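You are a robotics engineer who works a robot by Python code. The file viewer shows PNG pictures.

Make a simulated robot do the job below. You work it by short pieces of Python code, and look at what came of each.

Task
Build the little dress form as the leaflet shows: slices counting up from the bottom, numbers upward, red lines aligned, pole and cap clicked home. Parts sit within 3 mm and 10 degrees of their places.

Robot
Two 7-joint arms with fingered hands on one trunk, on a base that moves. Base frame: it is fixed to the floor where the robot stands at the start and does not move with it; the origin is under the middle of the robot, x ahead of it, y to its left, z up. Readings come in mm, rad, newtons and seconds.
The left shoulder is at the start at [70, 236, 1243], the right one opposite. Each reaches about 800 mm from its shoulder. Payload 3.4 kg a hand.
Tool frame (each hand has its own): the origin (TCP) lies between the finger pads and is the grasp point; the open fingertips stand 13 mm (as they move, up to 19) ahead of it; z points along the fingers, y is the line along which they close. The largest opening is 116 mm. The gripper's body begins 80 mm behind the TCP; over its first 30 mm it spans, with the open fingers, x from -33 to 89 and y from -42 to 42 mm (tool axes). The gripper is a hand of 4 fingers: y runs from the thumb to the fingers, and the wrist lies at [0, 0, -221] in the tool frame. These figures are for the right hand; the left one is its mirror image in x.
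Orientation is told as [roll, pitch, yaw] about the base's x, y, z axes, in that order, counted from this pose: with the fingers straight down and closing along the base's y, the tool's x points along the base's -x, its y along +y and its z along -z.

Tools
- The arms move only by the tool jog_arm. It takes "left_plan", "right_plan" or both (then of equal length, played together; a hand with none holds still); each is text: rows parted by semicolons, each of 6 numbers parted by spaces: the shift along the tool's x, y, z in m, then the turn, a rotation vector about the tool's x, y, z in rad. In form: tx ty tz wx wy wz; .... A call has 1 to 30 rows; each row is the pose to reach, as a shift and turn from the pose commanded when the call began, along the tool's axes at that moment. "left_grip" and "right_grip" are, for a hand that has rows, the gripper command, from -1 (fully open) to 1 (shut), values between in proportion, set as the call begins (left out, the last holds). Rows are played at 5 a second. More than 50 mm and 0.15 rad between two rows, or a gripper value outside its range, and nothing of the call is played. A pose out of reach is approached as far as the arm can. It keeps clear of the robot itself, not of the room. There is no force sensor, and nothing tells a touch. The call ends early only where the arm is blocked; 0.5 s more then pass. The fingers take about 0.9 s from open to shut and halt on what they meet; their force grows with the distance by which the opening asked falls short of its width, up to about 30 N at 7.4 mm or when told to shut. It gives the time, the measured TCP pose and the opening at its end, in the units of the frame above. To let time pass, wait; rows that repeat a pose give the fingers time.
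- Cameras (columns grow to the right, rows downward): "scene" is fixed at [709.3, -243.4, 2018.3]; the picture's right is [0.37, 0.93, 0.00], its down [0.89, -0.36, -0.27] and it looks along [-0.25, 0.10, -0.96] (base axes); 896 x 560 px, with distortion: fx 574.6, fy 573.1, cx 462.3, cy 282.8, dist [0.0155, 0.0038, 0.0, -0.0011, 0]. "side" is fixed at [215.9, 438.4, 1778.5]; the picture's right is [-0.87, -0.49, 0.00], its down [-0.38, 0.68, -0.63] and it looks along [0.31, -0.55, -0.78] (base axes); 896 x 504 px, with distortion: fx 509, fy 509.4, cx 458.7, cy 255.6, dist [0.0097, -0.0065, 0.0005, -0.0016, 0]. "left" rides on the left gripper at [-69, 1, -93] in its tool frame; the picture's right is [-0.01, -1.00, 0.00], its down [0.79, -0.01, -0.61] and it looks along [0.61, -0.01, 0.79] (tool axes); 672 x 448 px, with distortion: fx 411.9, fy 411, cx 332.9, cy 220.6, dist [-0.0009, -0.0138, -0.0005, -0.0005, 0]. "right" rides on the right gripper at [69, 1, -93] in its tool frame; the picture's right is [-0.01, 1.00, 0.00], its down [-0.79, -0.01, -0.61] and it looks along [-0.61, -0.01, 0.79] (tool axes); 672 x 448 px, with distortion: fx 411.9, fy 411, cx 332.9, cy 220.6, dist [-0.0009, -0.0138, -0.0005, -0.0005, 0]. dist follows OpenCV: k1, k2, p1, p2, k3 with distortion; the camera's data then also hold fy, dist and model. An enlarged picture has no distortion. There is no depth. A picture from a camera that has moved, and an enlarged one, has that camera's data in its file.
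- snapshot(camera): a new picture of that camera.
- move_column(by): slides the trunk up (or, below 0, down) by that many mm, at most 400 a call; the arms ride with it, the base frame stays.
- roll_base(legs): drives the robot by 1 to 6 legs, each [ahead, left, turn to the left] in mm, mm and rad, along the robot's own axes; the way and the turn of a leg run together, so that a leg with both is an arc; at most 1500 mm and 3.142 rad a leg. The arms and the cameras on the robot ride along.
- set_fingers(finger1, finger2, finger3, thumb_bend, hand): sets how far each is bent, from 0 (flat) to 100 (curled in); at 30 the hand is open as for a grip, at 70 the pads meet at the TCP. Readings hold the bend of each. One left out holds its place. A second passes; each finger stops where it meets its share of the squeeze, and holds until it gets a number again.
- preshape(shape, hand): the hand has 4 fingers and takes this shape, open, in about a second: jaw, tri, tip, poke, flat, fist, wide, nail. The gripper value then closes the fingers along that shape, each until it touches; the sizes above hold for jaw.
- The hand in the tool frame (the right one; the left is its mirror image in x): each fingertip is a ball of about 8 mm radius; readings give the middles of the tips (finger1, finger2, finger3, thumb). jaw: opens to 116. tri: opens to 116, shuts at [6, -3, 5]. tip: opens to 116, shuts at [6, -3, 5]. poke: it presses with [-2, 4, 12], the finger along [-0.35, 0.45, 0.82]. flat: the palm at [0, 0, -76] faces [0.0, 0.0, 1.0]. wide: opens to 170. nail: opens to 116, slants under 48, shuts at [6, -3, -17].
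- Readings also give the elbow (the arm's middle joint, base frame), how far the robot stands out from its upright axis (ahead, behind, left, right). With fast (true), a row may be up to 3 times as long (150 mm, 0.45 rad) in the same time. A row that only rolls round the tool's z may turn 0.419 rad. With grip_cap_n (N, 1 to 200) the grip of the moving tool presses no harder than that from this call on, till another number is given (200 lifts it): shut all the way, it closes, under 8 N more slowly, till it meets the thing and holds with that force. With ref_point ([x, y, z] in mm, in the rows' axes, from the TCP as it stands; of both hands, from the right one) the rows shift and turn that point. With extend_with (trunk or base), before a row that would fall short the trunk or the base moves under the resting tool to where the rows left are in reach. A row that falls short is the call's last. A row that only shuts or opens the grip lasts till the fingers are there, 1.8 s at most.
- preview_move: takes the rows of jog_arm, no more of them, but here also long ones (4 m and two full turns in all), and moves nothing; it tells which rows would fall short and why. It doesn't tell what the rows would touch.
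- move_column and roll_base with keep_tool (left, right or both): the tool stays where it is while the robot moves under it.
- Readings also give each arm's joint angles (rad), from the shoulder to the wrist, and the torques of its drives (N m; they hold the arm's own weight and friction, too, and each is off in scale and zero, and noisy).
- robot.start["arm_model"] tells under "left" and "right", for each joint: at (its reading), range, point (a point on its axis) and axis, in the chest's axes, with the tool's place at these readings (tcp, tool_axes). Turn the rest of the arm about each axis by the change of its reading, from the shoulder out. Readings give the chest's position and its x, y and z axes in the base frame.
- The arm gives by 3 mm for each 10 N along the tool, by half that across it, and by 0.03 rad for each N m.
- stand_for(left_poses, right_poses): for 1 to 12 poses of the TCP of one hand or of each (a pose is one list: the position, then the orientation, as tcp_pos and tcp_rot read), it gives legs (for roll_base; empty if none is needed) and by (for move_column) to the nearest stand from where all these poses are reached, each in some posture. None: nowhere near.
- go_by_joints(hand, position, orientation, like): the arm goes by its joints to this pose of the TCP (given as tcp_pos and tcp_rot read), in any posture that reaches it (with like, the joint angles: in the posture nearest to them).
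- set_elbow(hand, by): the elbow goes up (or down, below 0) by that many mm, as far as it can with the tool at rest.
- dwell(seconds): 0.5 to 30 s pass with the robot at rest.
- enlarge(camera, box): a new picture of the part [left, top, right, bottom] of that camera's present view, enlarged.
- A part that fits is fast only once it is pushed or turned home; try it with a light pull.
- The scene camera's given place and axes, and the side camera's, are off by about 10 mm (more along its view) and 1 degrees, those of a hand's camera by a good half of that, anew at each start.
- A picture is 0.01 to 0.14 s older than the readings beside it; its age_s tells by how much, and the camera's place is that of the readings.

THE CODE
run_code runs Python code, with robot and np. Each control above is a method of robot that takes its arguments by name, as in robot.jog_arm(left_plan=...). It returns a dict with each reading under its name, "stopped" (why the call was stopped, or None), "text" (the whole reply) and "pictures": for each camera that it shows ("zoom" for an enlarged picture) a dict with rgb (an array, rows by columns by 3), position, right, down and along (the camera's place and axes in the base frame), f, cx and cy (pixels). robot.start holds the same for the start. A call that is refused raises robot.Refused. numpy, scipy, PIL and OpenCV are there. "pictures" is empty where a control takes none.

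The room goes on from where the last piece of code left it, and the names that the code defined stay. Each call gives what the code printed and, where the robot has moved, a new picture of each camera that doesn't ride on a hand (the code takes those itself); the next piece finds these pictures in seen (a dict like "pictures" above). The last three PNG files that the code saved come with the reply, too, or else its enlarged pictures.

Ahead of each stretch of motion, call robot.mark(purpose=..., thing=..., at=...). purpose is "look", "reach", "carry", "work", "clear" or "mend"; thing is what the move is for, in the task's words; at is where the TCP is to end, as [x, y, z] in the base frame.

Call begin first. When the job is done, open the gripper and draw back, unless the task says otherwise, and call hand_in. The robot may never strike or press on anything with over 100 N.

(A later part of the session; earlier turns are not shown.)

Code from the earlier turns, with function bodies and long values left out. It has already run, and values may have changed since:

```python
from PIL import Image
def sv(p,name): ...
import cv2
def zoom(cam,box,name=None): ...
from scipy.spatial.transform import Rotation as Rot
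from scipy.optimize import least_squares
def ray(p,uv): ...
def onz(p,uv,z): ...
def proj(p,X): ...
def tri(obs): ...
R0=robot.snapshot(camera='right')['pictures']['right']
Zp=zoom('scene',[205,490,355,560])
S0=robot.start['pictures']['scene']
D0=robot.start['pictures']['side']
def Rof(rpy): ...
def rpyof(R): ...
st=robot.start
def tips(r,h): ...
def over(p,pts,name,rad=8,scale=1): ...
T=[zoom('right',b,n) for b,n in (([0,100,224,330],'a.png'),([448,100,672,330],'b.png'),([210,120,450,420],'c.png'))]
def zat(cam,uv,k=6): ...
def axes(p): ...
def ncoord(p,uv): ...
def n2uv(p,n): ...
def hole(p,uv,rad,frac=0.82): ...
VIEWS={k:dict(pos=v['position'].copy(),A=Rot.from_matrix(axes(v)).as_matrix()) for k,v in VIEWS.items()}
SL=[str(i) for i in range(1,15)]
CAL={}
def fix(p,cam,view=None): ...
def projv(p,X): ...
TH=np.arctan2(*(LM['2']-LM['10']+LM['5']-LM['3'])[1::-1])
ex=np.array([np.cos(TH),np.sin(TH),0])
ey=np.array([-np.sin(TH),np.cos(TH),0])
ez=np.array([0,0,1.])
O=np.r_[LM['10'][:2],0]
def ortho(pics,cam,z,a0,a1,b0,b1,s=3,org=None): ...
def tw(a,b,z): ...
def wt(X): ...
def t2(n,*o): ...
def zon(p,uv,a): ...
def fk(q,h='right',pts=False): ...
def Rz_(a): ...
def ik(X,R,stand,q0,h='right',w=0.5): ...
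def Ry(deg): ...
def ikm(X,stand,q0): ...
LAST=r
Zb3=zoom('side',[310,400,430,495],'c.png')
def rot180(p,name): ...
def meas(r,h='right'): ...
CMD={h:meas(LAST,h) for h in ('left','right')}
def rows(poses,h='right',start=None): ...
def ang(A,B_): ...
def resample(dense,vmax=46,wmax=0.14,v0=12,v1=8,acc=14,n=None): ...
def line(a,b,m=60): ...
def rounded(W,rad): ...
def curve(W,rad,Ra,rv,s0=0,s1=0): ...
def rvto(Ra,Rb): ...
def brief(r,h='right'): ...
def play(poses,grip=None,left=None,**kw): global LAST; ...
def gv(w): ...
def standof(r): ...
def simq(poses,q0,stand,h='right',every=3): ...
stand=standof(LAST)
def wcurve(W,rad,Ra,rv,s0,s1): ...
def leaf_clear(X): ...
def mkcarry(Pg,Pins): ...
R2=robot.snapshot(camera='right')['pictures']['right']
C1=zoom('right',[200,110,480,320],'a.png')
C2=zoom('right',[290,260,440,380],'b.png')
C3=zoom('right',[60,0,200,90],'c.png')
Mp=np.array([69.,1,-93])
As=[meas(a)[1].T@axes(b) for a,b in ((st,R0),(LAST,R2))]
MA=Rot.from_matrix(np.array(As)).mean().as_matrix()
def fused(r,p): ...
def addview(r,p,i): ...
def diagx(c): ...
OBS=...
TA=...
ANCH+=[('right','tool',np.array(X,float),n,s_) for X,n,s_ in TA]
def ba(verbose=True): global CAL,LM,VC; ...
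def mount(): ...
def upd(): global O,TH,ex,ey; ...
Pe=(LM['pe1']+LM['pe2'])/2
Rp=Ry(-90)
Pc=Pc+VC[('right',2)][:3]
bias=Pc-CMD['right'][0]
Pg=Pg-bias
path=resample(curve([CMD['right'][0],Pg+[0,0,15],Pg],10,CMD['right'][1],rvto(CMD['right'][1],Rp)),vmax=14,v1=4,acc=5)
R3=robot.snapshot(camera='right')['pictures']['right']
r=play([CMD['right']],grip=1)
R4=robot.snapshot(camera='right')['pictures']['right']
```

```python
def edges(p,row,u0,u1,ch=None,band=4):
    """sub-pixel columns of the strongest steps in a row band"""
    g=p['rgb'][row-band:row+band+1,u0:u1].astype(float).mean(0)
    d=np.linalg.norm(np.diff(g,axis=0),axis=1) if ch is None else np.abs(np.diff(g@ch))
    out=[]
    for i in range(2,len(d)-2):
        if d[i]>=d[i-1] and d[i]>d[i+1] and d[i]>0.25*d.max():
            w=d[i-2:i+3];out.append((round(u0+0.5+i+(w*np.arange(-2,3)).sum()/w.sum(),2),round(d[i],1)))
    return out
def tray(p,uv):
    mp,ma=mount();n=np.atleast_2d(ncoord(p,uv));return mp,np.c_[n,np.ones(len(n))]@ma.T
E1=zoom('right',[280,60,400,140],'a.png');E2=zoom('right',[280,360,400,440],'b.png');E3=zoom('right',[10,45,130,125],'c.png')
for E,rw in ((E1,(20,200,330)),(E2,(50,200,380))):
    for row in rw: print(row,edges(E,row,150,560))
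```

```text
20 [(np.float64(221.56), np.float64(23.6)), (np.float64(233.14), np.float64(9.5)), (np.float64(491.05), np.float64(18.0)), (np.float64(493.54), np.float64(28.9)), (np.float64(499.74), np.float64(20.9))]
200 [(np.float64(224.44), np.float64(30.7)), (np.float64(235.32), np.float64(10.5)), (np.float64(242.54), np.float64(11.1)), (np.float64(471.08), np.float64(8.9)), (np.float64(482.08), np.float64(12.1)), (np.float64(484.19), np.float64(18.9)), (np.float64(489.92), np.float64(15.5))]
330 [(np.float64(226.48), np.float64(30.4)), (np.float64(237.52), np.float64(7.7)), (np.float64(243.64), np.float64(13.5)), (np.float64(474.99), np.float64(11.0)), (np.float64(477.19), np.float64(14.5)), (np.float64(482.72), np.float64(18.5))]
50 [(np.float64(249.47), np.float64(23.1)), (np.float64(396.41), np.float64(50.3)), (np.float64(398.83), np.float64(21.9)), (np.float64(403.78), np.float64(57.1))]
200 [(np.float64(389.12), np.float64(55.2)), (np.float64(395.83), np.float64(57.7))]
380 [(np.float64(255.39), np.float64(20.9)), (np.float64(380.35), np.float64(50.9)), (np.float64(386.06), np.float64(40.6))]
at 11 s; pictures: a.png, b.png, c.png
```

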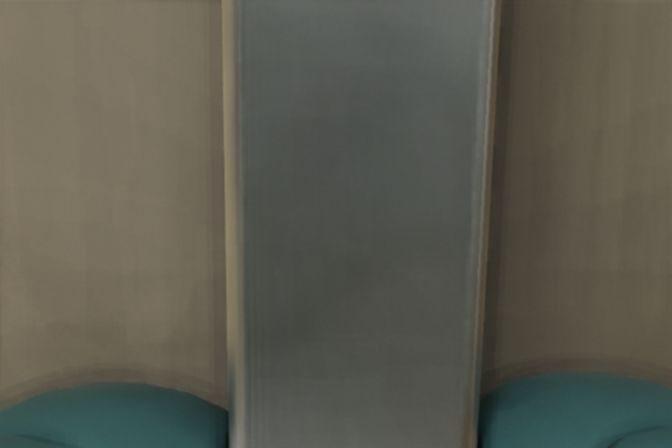

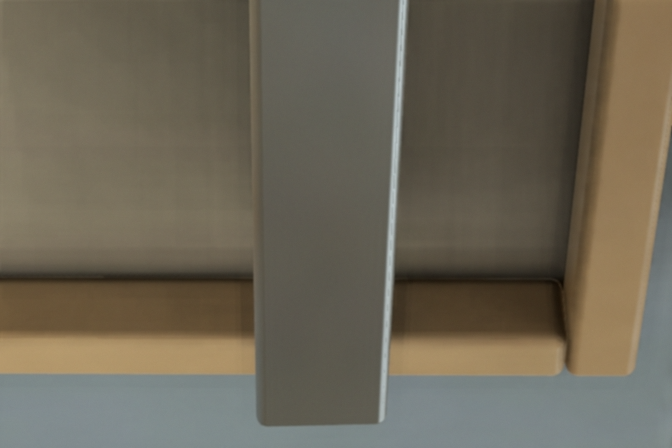

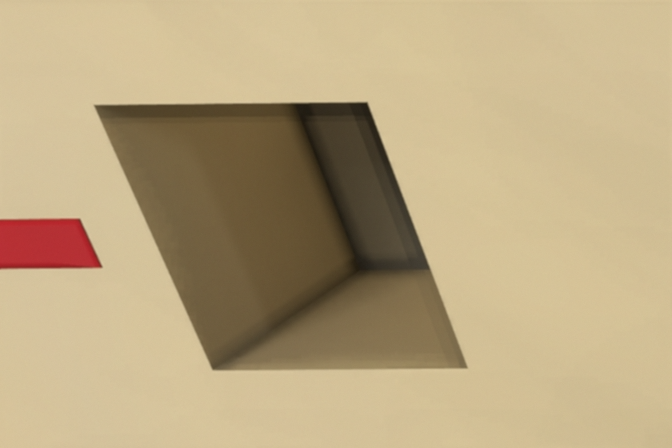

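```python
def bywidth(p,uvl,uvr,w):
    o,d=tray(p,[uvl,uvr]);t=w/np.linalg.norm(d[0]-d[1]);return o+t*d.mean(0)
for w in (9.55,10):
    print(w,[bywidth(E,(a,v),(b,v),w) for E,a,b,v in ((E1,221.6,499.7,20),(E1,226.5,482.7,330),(E2,249.5,403.8,50),(E2,255.4,386.1,380))])
hc=[(94,105),(368,102),(467,368),(212,369)]
o,d=tray(E3,hc)
for z in (5,6,7):
    X=o+d*((z-o[2])/d[:,2])[:,None];print(z,X.mean(0),np.linalg.norm(X-np.roll(X,1,0),axis=1))
addview(LAST,R4,4)
OBS+=[('right',4,'13',ncoord(E3,diagx(hc)),0.0006),('right',4,'rc',ncoord(E2,(633,375)),0.001)]
s=ba();print(VIEWS[('right',4)]['pos']-Rp@Mp)
c=onz(fix(C3,'right',2),[(230,142),(413,140),(462,329),(290,331)],LM['13'][2]);print(np.linalg.norm(c-np.roll(c,1,0),axis=1))
print([wt(onz(fix(E2,'right',4),[(255.4,380),(386.1,380)],z)) for z in (905,906)])
```

```text
9.55 [array([43.04,  1.29, -2.06]), array([31.81,  1.13, -2.05]), array([-59.67,  -0.16,  -0.63]), array([-101.69,   -0.71,   -0.16])]
10 [array([41.95,  1.35,  1.77]), array([30.19,  1.18,  1.78]), array([-65.6 ,  -0.17,   3.27]), array([-109.61,   -0.74,    3.76])]
5 [ 36.5  -60.32   5.  ] [10.49 10.56 10.55 10.52]
6 [ 36.16 -61.     6.  ] [10.61 10.68 10.67 10.64]
7 [ 35.82 -61.69   7.  ] [10.73 10.8  10.79 10.76]
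scene [  3.23  -0.52 -11.51  14.71  11.79 -14.14] +- [4.13 4.32 2.29 3.99 3.87 1.51]
side [-2.95  2.77 -4.97 -2.78 -0.51 -1.01] +- [2.7  2.26 2.69 1.84 2.15 2.09]
right [-0.84 -3.69  9.28 10.29 -8.4  -3.42] +- [0.39 0.36 0.77 2.23 2.27 2.12]
zs 900.4253529641102 0.8445799690236667 rms 0.1826101985326983 anch [-0.49 -0.23 -0.59 -0.08  0.08 -0.47 -0.09  0.07  0.53  0.11  0.05  0.15  0.13 -0.07  0.14 -0.01 -0.28 -0.18  0.91 -0.52 -0.58 -0.45  0.67  0.48 -0.86  0.64
  0.05 -0.7   0.08 -0.2   0.14 -0.49 -0.04 -0.18]
('right', 0) [-0.04 -0.07 -0.06 -0.27  0.56 -0.16]
('right', 2) [-0.54 -0.31  0.18 -0.27  0.46 -0.36]
('right', 4) [ 0.47  0.25 -0.04  0.12 -0.29  0.46]
10 [ 435.38 -312.12  900.43] [0.56 0.52 0.84]
5 [ 665.94 -630.93  900.43] [0.62 0.76 0.85]
bl1 [ 714.97 -638.88  895.71] [0.6  1.15 1.26]
bl2 [ 738.89 -639.18  896.64] [0.61 1.18 1.28]
pe1 [ 720.48 -678.96  905.76] [0.64 1.14 1.1 ]
pe2 [ 730.05 -679.05  905.83] [0.65 1.16 1.11]
rc [ 750.28 -695.26  894.6 ] [0.67 1.25 1.11]
sock [498.55 261.61 918.02] [1.44 1.54 2.31]
[ 730.42 -567.31  907.42]
[10.83 10.82 10.81 10.74]
[array([[ 301.05, -348.32,  905.  ],
       [ 310.86, -348.24,  905.  ]]), array([[ 301.12, -346.3 ,  906.  ],
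       [ 310.82, -346.22,  906.  ]])]
at 11 s; pictures: none, as the robot has not moved
```

```python
upd();B=LM['sock'].copy()
Rins=np.stack([ez,ex,ey],1);Pins=np.r_[B[:2],1046]-6.4*ey
def mkcarry(Pg,Pins):
    w0=Pg+221*ez;w1=Pins-221*ey
    return resample(wcurve([w0,w0+[0,0,75],[610,-520,1205],[560,-300,1120],[510,-80,1085],w1],[50,100,120,80],CMD['right'][1],rvto(CMD['right'][1],Rins),50,380),v0=8)
carry=mkcarry(CMD['right'][0],Pins);print(len(carry))
q2=simq(carry,LAST['right_joint angles'],stand,every=3)
for p,R in carry:
    pts=np.array([p+R@v for v in ([-115,0,5],[170,0,5],[85,0,5],[0,0,0],[0,55,-35],[89,0,-100],[-60,0,-120],[0,0,-221])]);print(p.round(),leaf_clear(pts).min().round(),pts[:,2].min().round(),end=' | ')
print(robot.preview_move(right_plan=rows(carry))['text'])
```

```text
24
0 [ 731. -565.  919.] [ 1.01  1.84 -1.98  0.77 -0.71  1.09  2.81] 0.0 [ 478. -444. 1260.]
3 [ 692. -511.  986.] [ 0.94  2.18 -1.7   1.22 -0.76  1.16  2.93] 0.0 [ 418. -477. 1319.]
6 [ 631. -392. 1012.] [ 1.09  2.43 -1.71  1.66 -0.58  1.12  2.96] 0.0 [ 350. -502. 1328.]
9 [ 603. -266. 1053.] [ 1.28  2.5  -1.76  1.94 -0.38  1.04  2.98] 0.0 [ 322. -515. 1296.]
12 [ 587. -156. 1109.] [ 1.56  2.48 -1.89  2.13 -0.18  0.88  2.93] 0.0 [ 324. -520. 1238.]
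15 [ 560.  -34. 1115.] [ 1.86  2.28 -2.22  2.29 -0.09  0.51  2.76] 0.0 [ 379. -499. 1181.]
18 [ 530.   97. 1091.] [ 2.    1.62 -2.56  2.24  1.49  0.43  1.29] 0.1 [ 516. -399. 1223.]
21 [ 505.  220. 1058.] [ 1.72  0.95 -2.37  1.95  2.04  0.78  1.07] 0.0 [ 561. -229. 1249.]
23 [ 498.  255. 1046.] [ 1.65  0.81 -2.33  1.83  2.1   0.8   1.07] 0.0 [ 556. -190. 1241.]
[ 731. -565.  919.] 244.0 914.0 | [ 730. -565.  944.] 237.0 939.0 | [ 717. -546.  973.] 206.0 960.0 | [ 692. -511.  986.] 161.0 960.0 | [ 667. -473.  993.] 122.0 954.0 | [ 647. -434. 1002.] 93.0 949.0 | [ 631. -392. 1012.] 79.0 946.0 | [ 619. -350. 1023.] 85.0 945.0 | [ 610. -307. 1037.] 95.0 948.0 | [ 603. -266. 1053.] 97.0 955.0 | [ 598. -228. 1071.] 82.0 965.0 | [ 593. -192. 1089.] 51.0 979.0 | [ 587. -156. 1109.] 48.0 995.0 | [ 579. -119. 1128.] 65.0 1013.0 | [ 570.  -77. 1126.] 74.0 1011.0 | [ 560.  -34. 1115.] 78.0 1000.0 | [ 550.   10. 1106.] 84.0 991.0 | [ 540.   54. 1099.] 91.0 984.0 | [ 530.   97. 1091.] 97.0 976.0 | [ 521.  141. 1082.] 102.0 967.0 | [ 512.  184. 1070.] 106.0 955.0 | [ 505.  220. 1058.] 107.0 943.0 | [ 500.  244. 1050.] 108.0 935.0 | [ 498.  255. 1046.] 109.0 931.0 | every row is in reach
right fingertips at the last pose, as now bent (base frame): [[509.0, 258.0, 1066.0], [508.0, 259.0, 1028.0], [489.0, 259.0, 1028.0], [490.0, 258.0, 1066.0]]
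at 11 s; pictures: scene, side
```

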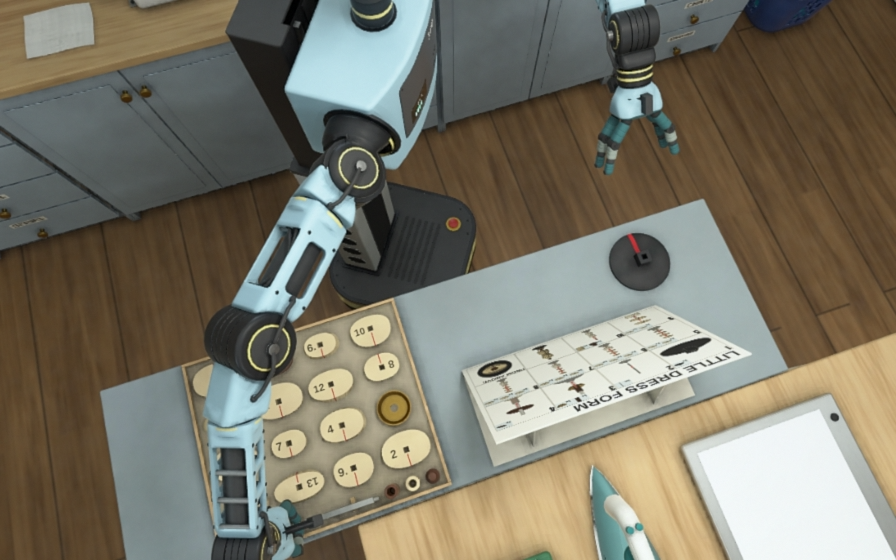

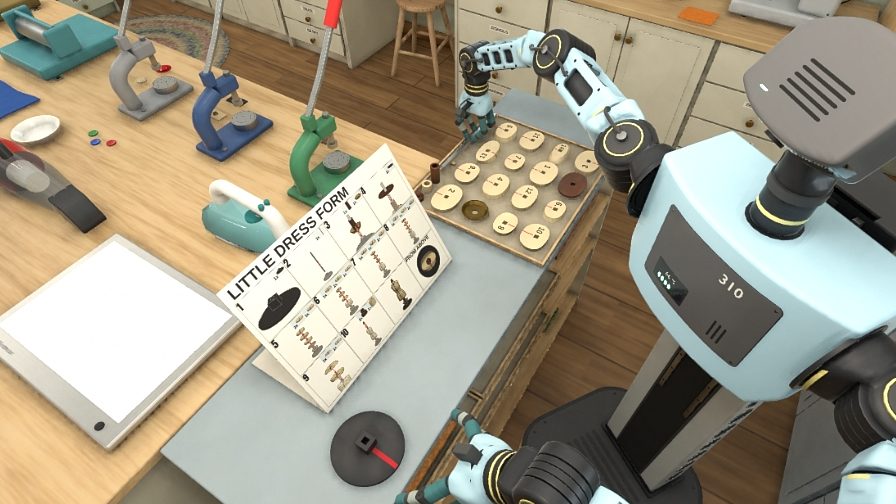

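```python
LS0=zoom('left',[278,20,390,95],'c.png')
robot.mark(purpose='carry',thing='pole',at=[float(v) for v in Pins])
r=play(carry);print(r['right_fingertips'],r['right_elbow'])
R5=robot.snapshot(camera='right')['pictures']['right'];sv(R5,'a.png')
L2=robot.snapshot(camera='left')['pictures']['left'];sv(L2,'b.png')
```

```text
right t 17.1 stop None pos [ 495.3  255.8 1047.7] err [-2.95  0.58  1.7 ] rerr [0.27 0.01 0.17] open 6.8 q [ 1.48  0.91 -2.09  1.85  2.07  0.69  0.96] chest z 1242.6
[[18.4, 9.8, 4.4], [-19.4, 10.2, 4.4], [-18.0, -8.7, 4.0], [19.2, -9.6, 3.1]] [557.5, -212.7, 1211.3]
at 17 s; pictures: scene, side, c.png, a.png, b.png
```

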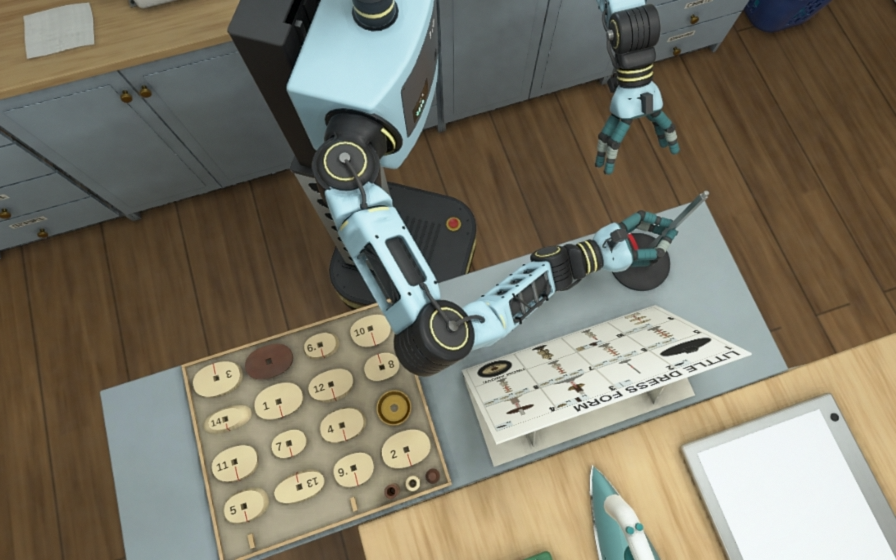

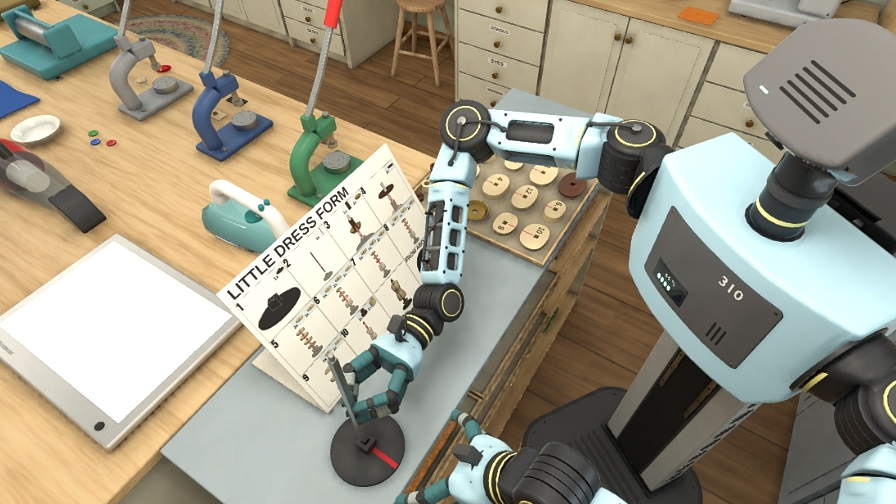

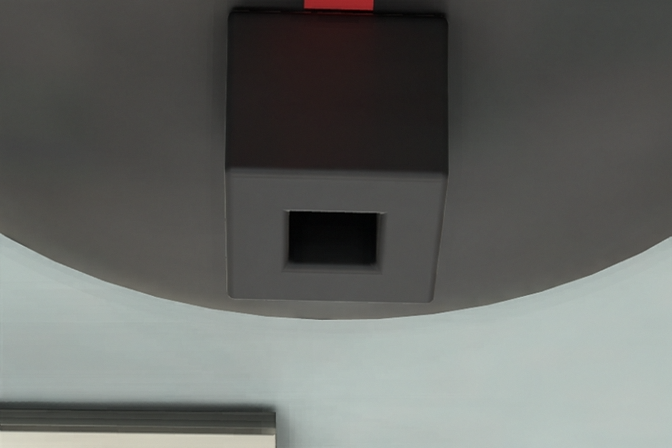

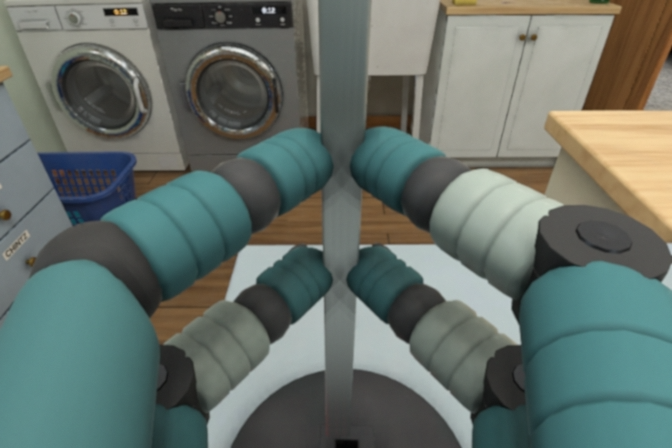

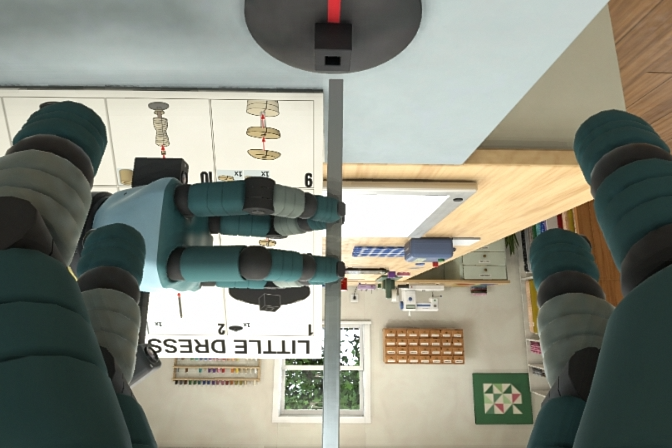

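```python
G1=zoom('left',[278,25,390,100],'a.png');G2=zoom('right',[285,373,397,448],'b.png');G3=zoom('side',[320,340,410,460],'c.png')
```

```text
at 17 s; pictures: a.png, b.png, c.png
```

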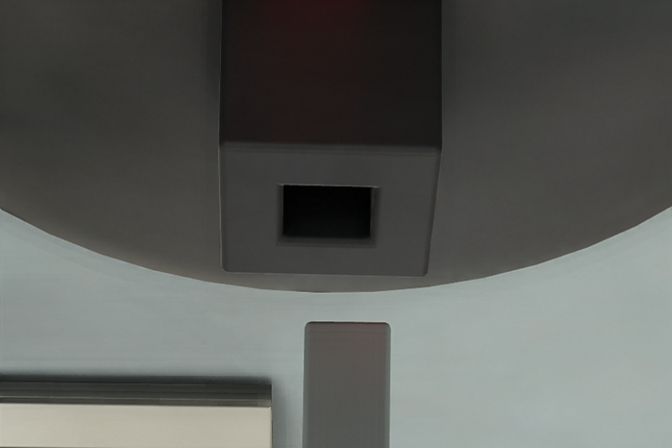

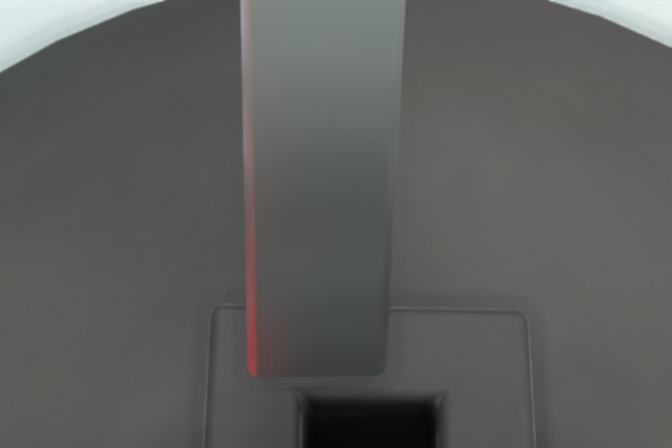

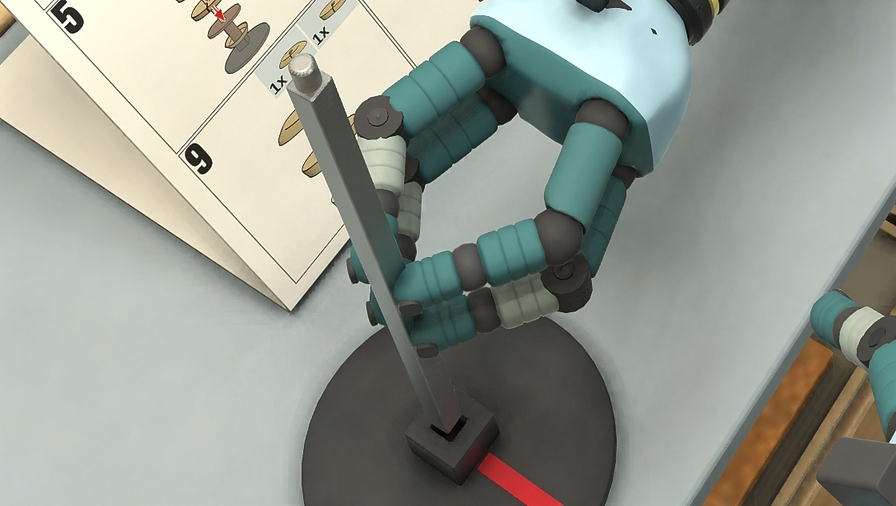

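```python
G4=zat('scene',(690,210));sv(G4,'a.png')
G5=zat('side',(345,385));sv(G5,'b.png')
G6=zoom('left',[275,372,387,447],'c.png')
```

```text
at 17 s; pictures: a.png, b.png, c.png
```

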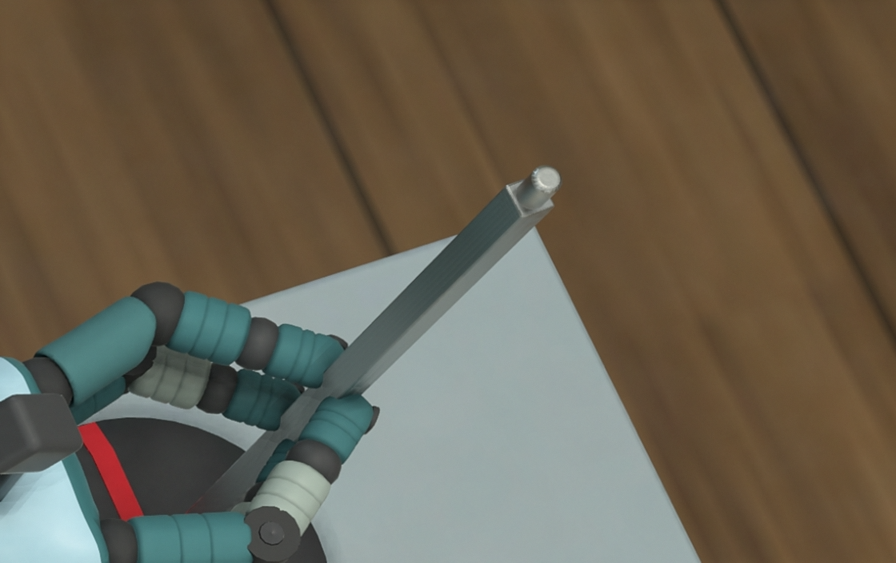

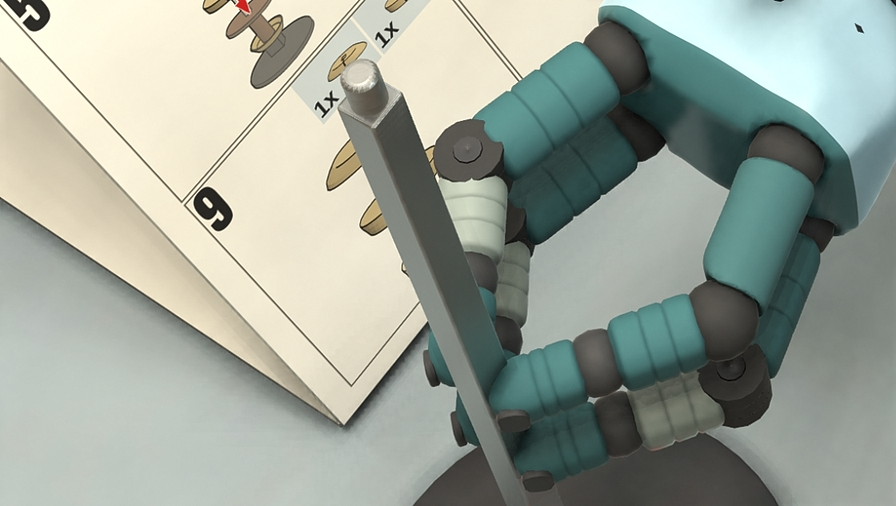

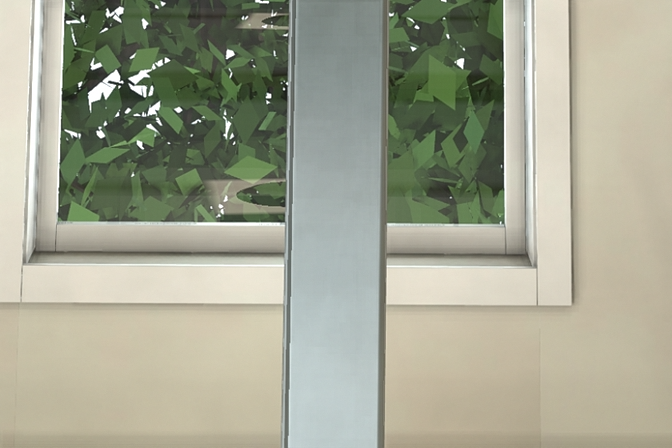

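```python
tip,e=tri([(fix(G4,'scene'),(547,178.5)),(fix(G5,'side'),(359.5,75))]);print('tip',tip,e,(tip-B)@ex,(tip-B)@ey)
print('side sock',onz(fix(Zb3,'side'),(422.5,216.5),B[2])-B)
Pt,Rt=fused(LAST,R5);print(Pt,np.degrees(rvto(Rins,Rt)))
E1=zoom('right',[280,20,400,100])
for row in (20,200,400): print(row,edges(E1,row,150,560))
for row in (20,200,350): print(row,edges(G2,row,200,460))
print('left',edges(G1,340,280,420),edges(G1,430,280,420),edges(G6,440,260,420))
o,d=tray(G2,[(213,306),(526,312),(299,395),(443,394)])
Xw=[Pt+Rt@o+ (Rt@k)*((B[2]-(Pt+Rt@o)[2])/(Rt@k)[2]) for k in d];print([( round((x-B)@ex,2),round((x-B)@ey,2)) for x in Xw])
print('rel',edges(G2,430,180,260),edges(G2,430,500,560),edges(G2,430,280,460))
```

```text
tip [ 497.59  261.45 1219.06] [np.float64(0.1371194300226964), np.float64(0.1371194300226512)] -0.9481805458571978 -0.2012894601416778
side sock [-0.82 -0.13  0.  ]
[ 495.98  255.3  1047.99] [0.29 0.   0.08]
20 [(np.float64(214.11), np.float64(44.8)), (np.float64(490.37), np.float64(14.5)), (np.float64(506.3), np.float64(35.5))]
200 [(np.float64(181.24), np.float64(18.1)), (np.float64(217.53), np.float64(37.9)), (np.float64(482.48), np.float64(14.9)), (np.float64(496.72), np.float64(20.5))]
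400 [(np.float64(207.35), np.float64(52.2)), (np.float64(221.37), np.float64(40.3)), (np.float64(472.57), np.float64(16.5)), (np.float64(487.56), np.float64(50.6))]
20 [(np.float64(240.24), np.float64(55.6)), (np.float64(403.84), np.float64(25.7))]
200 [(np.float64(243.86), np.float64(11.8)), (np.float64(253.64), np.float64(7.6)), (np.float64(393.38), np.float64(4.6))]
350 [(np.float64(208.55), np.float64(18.3)), (np.float64(214.61), np.float64(6.2)), (np.float64(216.22), np.float64(6.4)), (np.float64(246.7), np.float64(19.9)), (np.float64(255.63), np.float64(13.7)), (np.float64(386.47), np.float64(7.7))]
left [(np.float64(303.73), np.float64(72.4)), (np.float64(390.16), np.float64(70.4))] [(np.float64(302.09), np.float64(41.6)), (np.float64(389.16), np.float64(66.6))] [(np.float64(282.25), np.float64(44.5)), (np.float64(283.17), np.float64(98.3)), (np.float64(287.56), np.float64(151.0)), (np.float64(376.9), np.float64(69.1)), (np.float64(383.83), np.float64(67.6))]
[(np.float64(-11.36), np.float64(9.78)), (np.float64(13.88), np.float64(9.42)), (np.float64(-4.36), np.float64(2.79)), (np.float64(6.94), np.float64(2.93))]
rel [(np.float64(203.53), np.float64(9.4)), (np.float64(204.38), np.float64(19.9)), (np.float64(212.39), np.float64(5.6))] [(np.float64(533.07), np.float64(22.0)), (np.float64(534.09), np.float64(20.2))] [(np.float64(295.23), np.float64(9.6)), (np.float64(298.82), np.float64(16.0)), (np.float64(301.64), np.float64(21.1)), (np.float64(435.49), np.float64(18.3)), (np.float64(441.02), np.float64(7.4)), (np.float64(445.64), np.float64(7.5)), (np.float64(447.43), np.float64(7.7))]
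at 17 s; pictures: 138_zoom.png
```

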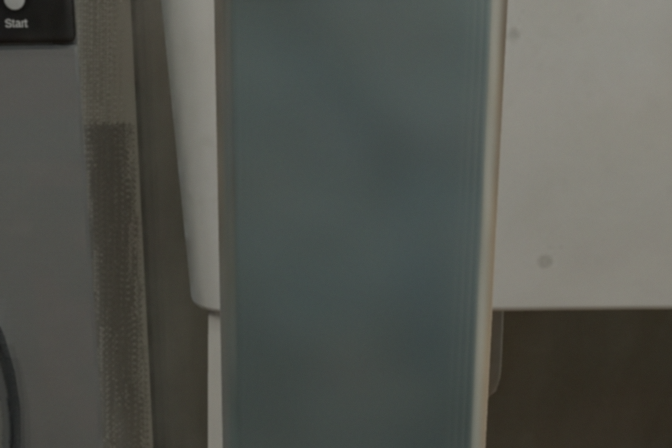

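```python
for w in (9.8,9.9,10):
    a=bywidth(E1,(214.1,20),(506.3,20),w);b=bywidth(G2,(246.7,350),(386.5,350),w);c=bywidth(G2,(240.2,20),(403.8,20),w)
    aw,bw=Pt+Rt@a-B,Pt+Rt@b-B
    print(w,a,c,b,'world',aw@ex,aw@ey,aw[2],'|',bw@ex,bw@ey,bw[2],'tilt deg ex,ey',np.degrees((aw-bw)@ex/(aw-bw)[2]),np.degrees((aw-bw)@ey/(aw-bw)[2]))
o,d=tray(G2,[(316.5,376)]);print('foot',o+d[0]*(b[2]-o[2])/d[0][2])
# left camera: vertical from the window frame
for row in (20,280): print(row,edges(G6,row,0,80),edges(G6,row,500,600))
```

```text
9.8 [49.68  1.32  0.39] [-65.57  -0.07   0.27] [-106.53   -0.56    0.64] world -0.9393093925796223 -6.280099939234321 179.64930949759344 | -2.8645522926797957 -5.246619234497672 23.44904654064726 tilt deg ex,ey 0.7061978682050698 -0.3790907996482525
9.9 [49.51  1.33  1.25] [-66.91  -0.07   1.12] [-108.29   -0.57    1.49] world -0.9284657506416301 -5.424333064023676 179.48410806162008 | -2.873353986457119 -4.380306637810096 21.689964870419317 tilt deg ex,ey 0.7061978682050725 -0.37909079964826164
10 [49.34  1.34  2.1 ] [-68.26  -0.07   1.97] [-110.05   -0.58    2.35] world -0.9176221087036366 -4.568566188813059 179.3189066256465 | -2.88215568023444 -3.513994041122577 19.930883200191374 tilt deg ex,ey 0.7061978682050756 -0.379090799648261
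foot [-113.88   -0.6     2.35]
20 [(np.float64(31.72), np.float64(78.7)), (np.float64(33.04), np.float64(102.1)), (np.float64(42.58), np.float64(82.0)), (np.float64(62.97), np.float64(64.3)), (np.float64(63.76), np.float64(249.1))] [(np.float64(502.91), np.float64(226.7)), (np.float64(526.43), np.float64(57.4)), (np.float64(531.81), np.float64(82.9)), (np.float64(533.38), np.float64(74.0)), (np.float64(568.59), np.float64(125.7))]
280 [(np.float64(21.16), np.float64(72.3)), (np.float64(21.52), np.float64(53.8))] [(np.float64(536.51), np.float64(62.1)), (np.float64(536.75), np.float64(81.2)), (np.float64(571.61), np.float64(104.3)), (np.float64(572.55), np.float64(57.7))]
at 17 s; pictures: none, as the robot has not moved
```

```python
def adjust(d,rv=(0,0,0),about=(0,0,0)):
    p,R=CMD['right'];c=p+R@np.array(about,float);Q=Rot.from_rotvec(np.array(rv,float)).as_matrix()
    return c+Q@(p-c)+np.array(d,float),Q@R
def goto(t,vmax=12,**kw):
    return play(resample(line(CMD['right'],t),vmax=vmax,wmax=0.14*vmax/46,v0=min(vmax,8),v1=min(vmax,4),acc=max(3,vmax/3)),**kw)
foot=np.array([-110.5,-0.6,5.5])
t=adjust(4.2*ex-2.5*ey-15.5*ez,np.radians(-0.47*ex-0.72*ey-0.8*ez*0),foot)
robot.mark(purpose='carry',thing='pole',at=[float(v) for v in t[0]])
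r=goto(t)
G1=zoom('left',[278,20,390,95],'a.png');G2=zoom('right',[285,373,397,448],'b.png');G3=zat('side',(362,430));sv(G3,'c.png')
```

```text
right t 18.7 stop None pos [ 500.4  252.1 1031.4] err [-0.59 -1.4   0.86] rerr [-0.12 -0.04  0.06] open 6.6 q [ 1.47  0.89 -2.12  1.82  2.03  0.71  0.99] chest z 1242.6
at 19 s; pictures: scene, side, a.png, b.png, c.png
```

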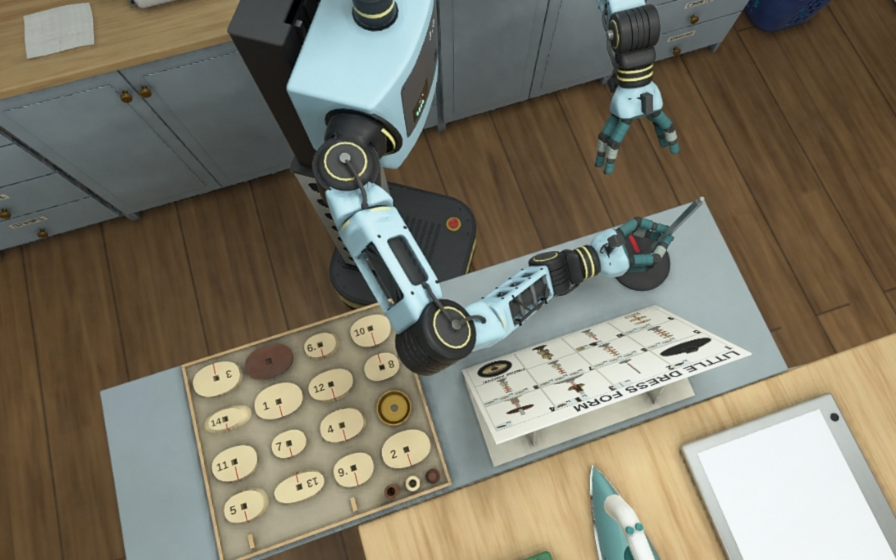

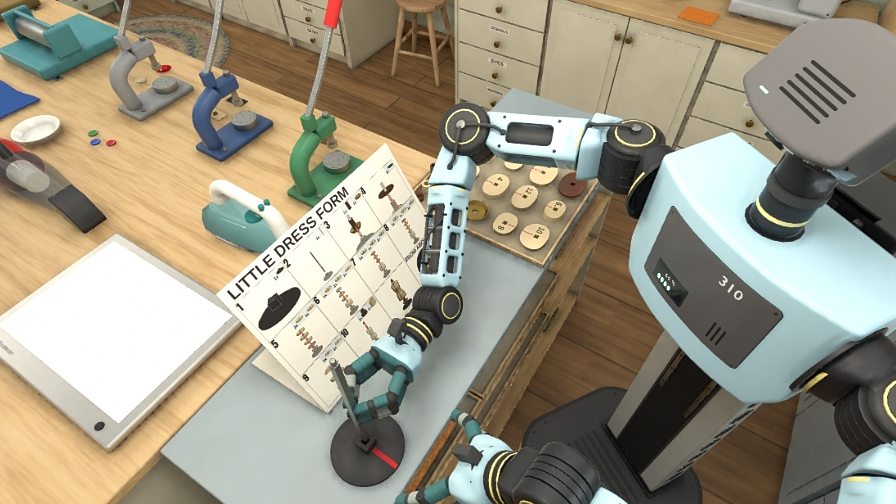

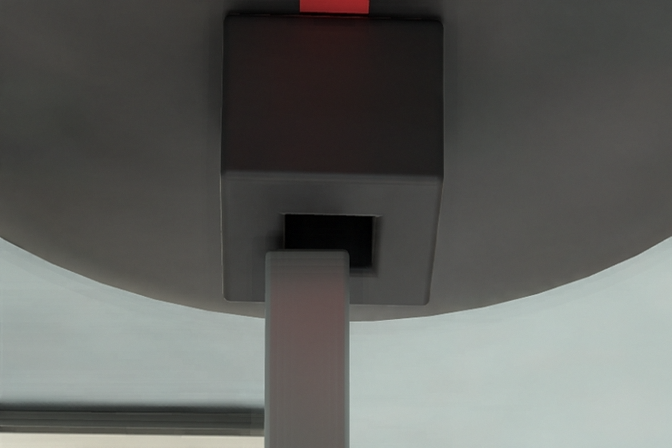

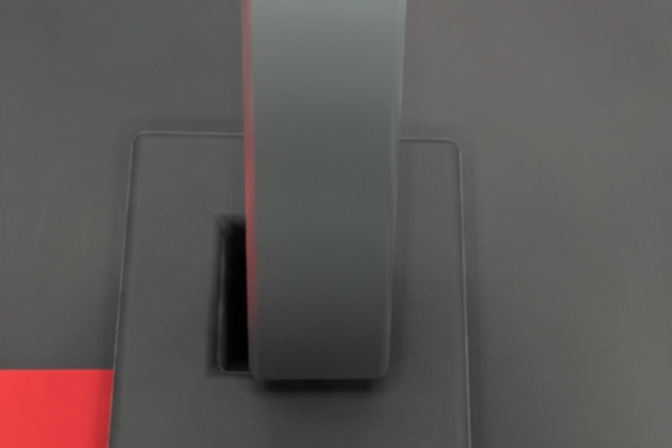

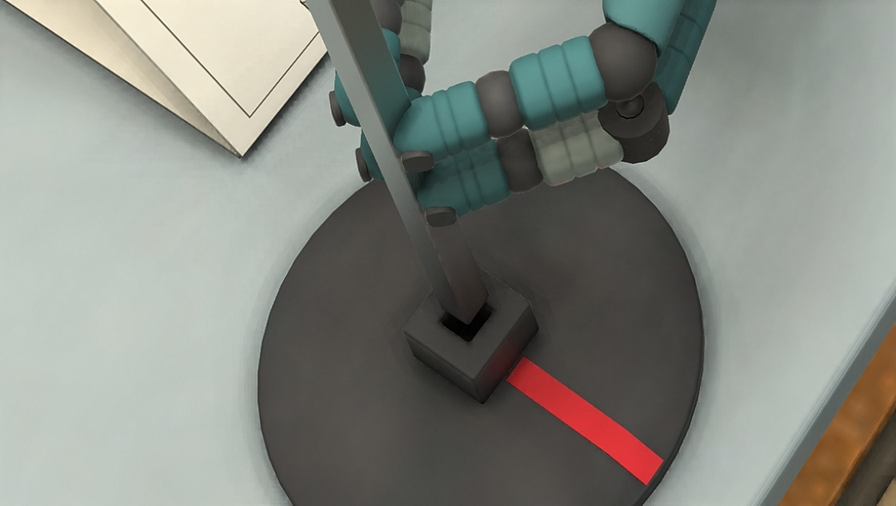

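```python
t=adjust(-1.7*ex+2.2*ey-1.8*ez,np.radians(-2.3*ez),foot)
r=goto(t,vmax=6)
G1=zoom('left',[278,20,390,95],'a.png');G2=zoom('right',[285,373,397,448],'b.png')
```

```text
right t 19.7 stop None pos [ 498.1  255.3 1030.8] err [-1.11 -0.52  2.06] rerr [-0.21  0.06  0.13] open 6.6 q [ 1.46  0.87 -2.11  1.83  2.11  0.74  0.92] chest z 1242.6
at 20 s; pictures: scene, side, a.png, b.png
```

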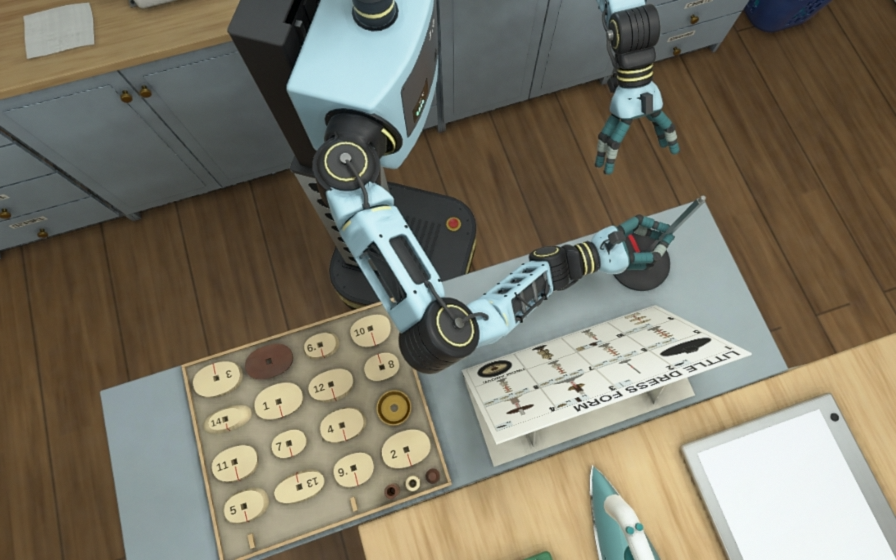

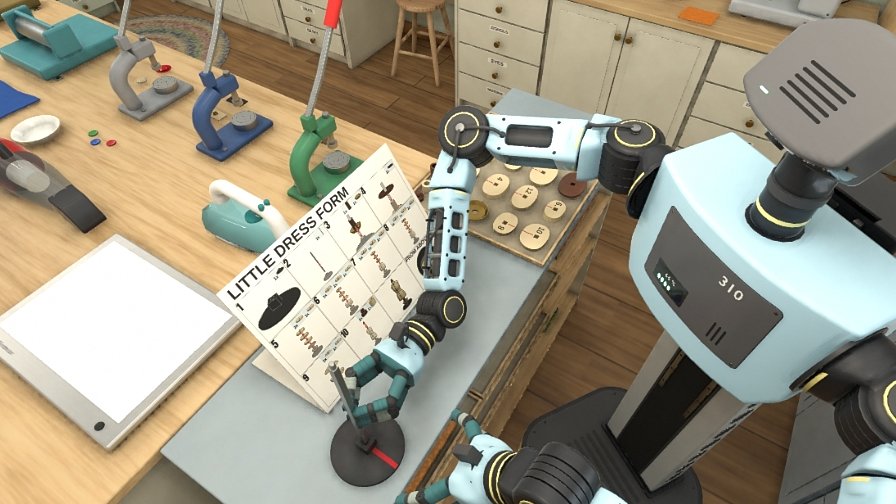

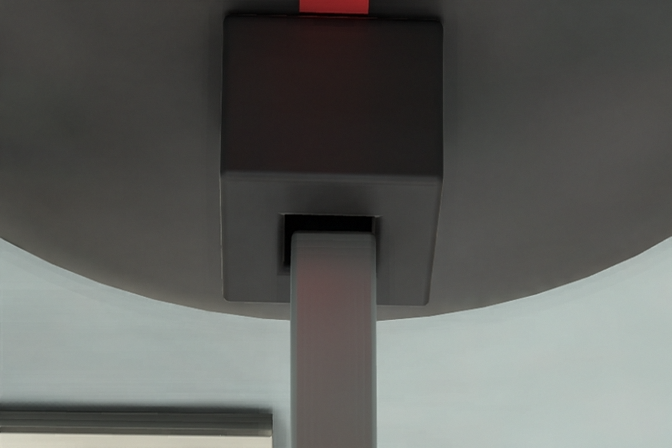

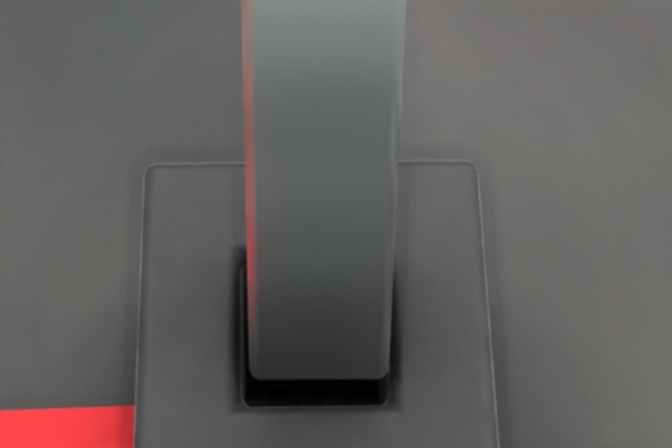

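```python
p,R=CMD['right'];d=-0.25*ex-0.4*ey
robot.mark(purpose='work',thing='pole',at=[float(v) for v in p+d-8*ez])
r=play([(p+d-k*ez,R) for k in (1,2.5,5,8)])
G1=zoom('left',[278,20,390,95],'a.png');G2=zoom('right',[285,373,397,448],'b.png');print(r['right_joint torques'],r['right_fingertips'])
```

```text
right t 21.0 stop None pos [ 497.6  255.  1021.7] err [-1.34 -0.43  0.96] rerr [-0.21  0.07  0.01] open 6.3 q [ 1.44  0.86 -2.11  1.81  2.09  0.76  0.92] chest z 1242.6
[9.71, 1.08, 5.56, 0.78, -0.45, 0.56, 0.04] [[18.4, 9.8, 4.4], [-19.4, 10.2, 4.4], [-18.0, -8.7, 4.0], [19.7, -8.8, 3.5]]
at 21 s; pictures: scene, side, a.png, b.png
```

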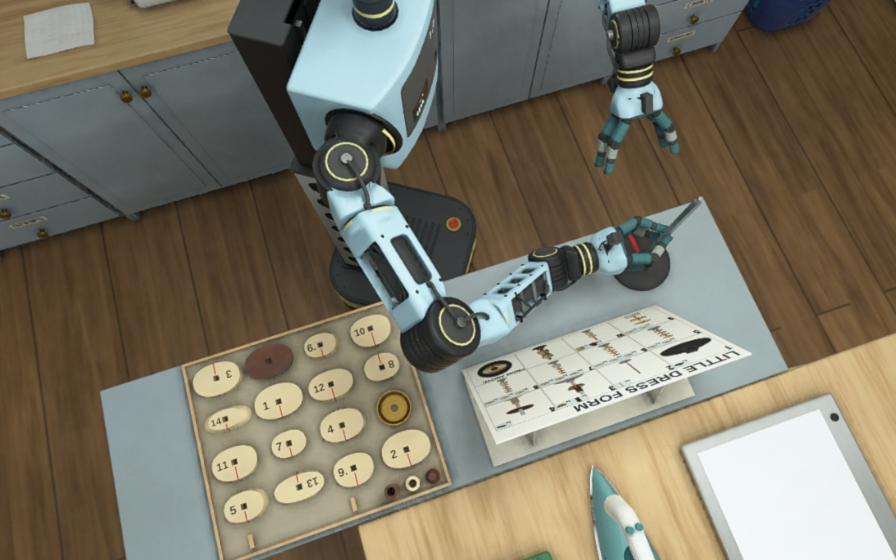

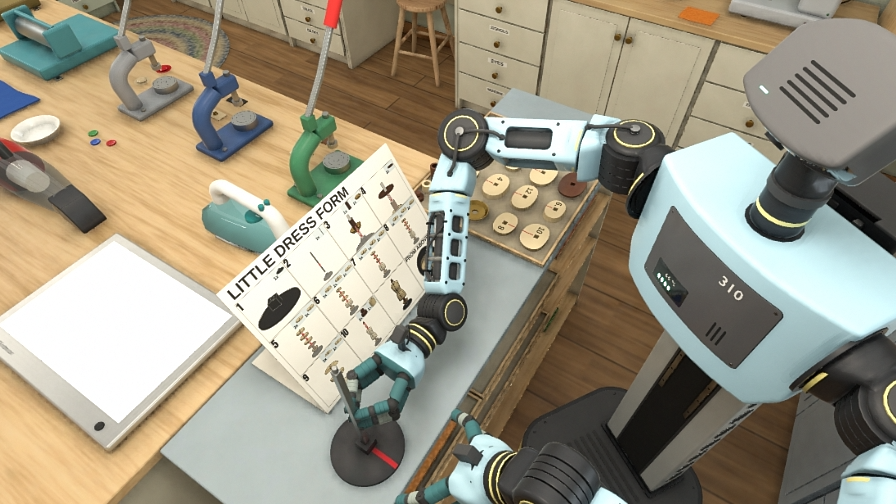

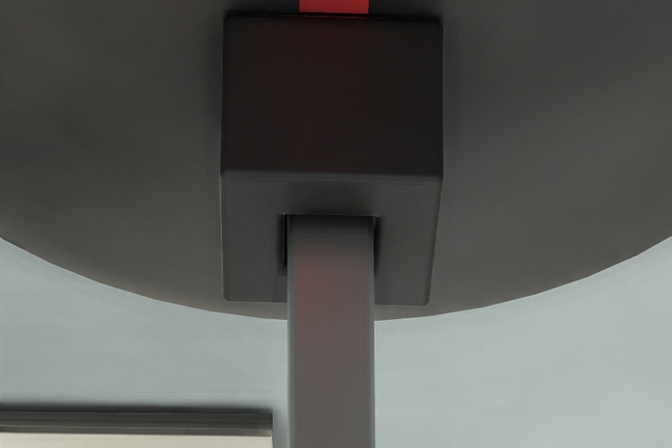

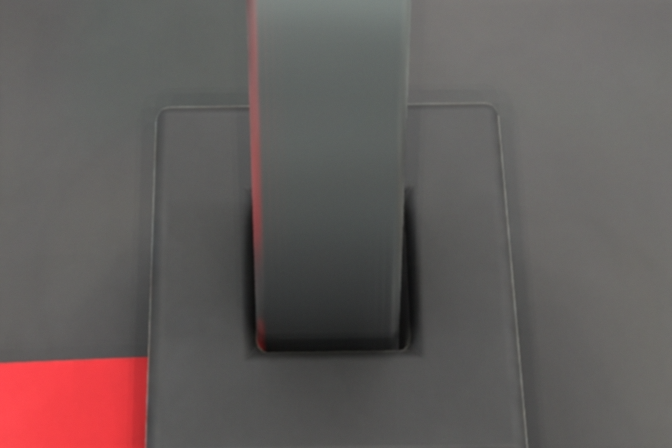

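```python
def tipfind(cam,X,tmpl=None):
    full=fix(S0 if cam=='scene' else D0,cam);z=fix(zat(cam,proj(full,X)),cam);return z,proj(z,X)
TM={}
for cam,G,uv in (('scene',G4,(547,178.5)),('side',G5,(359.5,75))):
    u,v=int(round(uv[0])),int(round(uv[1]));k=15 if cam=='scene' else 19
    TM[cam]=(G['rgb'][v-k:v+k+1,u-k:u+k+1].copy(),np.array(uv)-[u-k,v-k])
def match(img,t,off,uv,rad):
    h,w=t.shape[:2];x0=int(max(uv[0]-off[0]-rad,0));y0=int(max(uv[1]-off[1]-rad,0))
    m=cv2.matchTemplate(img[y0:y0+h+2*rad,x0:x0+w+2*rad].astype(np.float32),t.astype(np.float32),cv2.TM_CCOEFF_NORMED)
    _,sc_,_,(x,y)=cv2.minMaxLoc(m);dx=dy=0
    if 0<x<m.shape[1]-1: dx=0.5*(m[y,x-1]-m[y,x+1])/(m[y,x-1]-2*m[y,x]+m[y,x+1])
    if 0<y<m.shape[0]-1: dy=0.5*(m[y-1,x]-m[y+1,x])/(m[y-1,x]-2*m[y,x]+m[y+1,x])
    return np.array([x0+x+dx,y0+y+dy])+off,sc_
def gettip(zg,show=True):
    X=np.r_[B[:2],zg];ob=[];ims=[]
    for cam in ('scene','side'):
        z,uv=tipfind(cam,X);c,sc_=match(z['rgb'],*TM[cam],uv,30);ob.append((z,c))
        im=z['rgb'].copy();cv2.circle(im,tuple(int(round(a)) for a in c),2,(255,0,0),-1);ims.append(im[int(c[1])-80:int(c[1])+120,int(c[0])-100:int(c[0])+100])
    X,e=tri(ob);print('tip',round((X-B)@ex,2),round((X-B)@ey,2),round(X[2],2),'gap',round(e[0],2))
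    if show: Image.fromarray(np.hstack(ims)).save('c.png')
    return X
gettip(1193)
p,R=CMD['right']
robot.mark(purpose='work',thing='pole',at=[float(v) for v in p-16*ez])
r=play([(p-k*ez,R) for k in (3,7,11,14,16)]);print(r['right_joint torques'],r['right_fingertips'])
gettip(1178)
G1=zoom('left',[278,20,390,95],'a.png')
```

```text
tip -2.9 2.93 1192.75 gap 0.23
right t 22.4 stop None pos [ 497.5  253.8 1007.9] err [-1.44 -1.63  3.16] rerr [-0.12 -0.03  0.19] open 6.3 q [ 1.4   0.84 -2.11  1.76  2.05  0.78  0.95] chest z 1243.2
[7.95, 0.39, 4.04, 0.55, -0.13, 0.13, 0.04] [[18.4, 9.8, 4.4], [-19.4, 10.2, 4.4], [-18.0, -8.7, 4.0], [19.7, -8.8, 3.5]]
tip -2.82 2.81 1178.81 gap 0.24
at 22 s; pictures: scene, side, c.png, a.png
```

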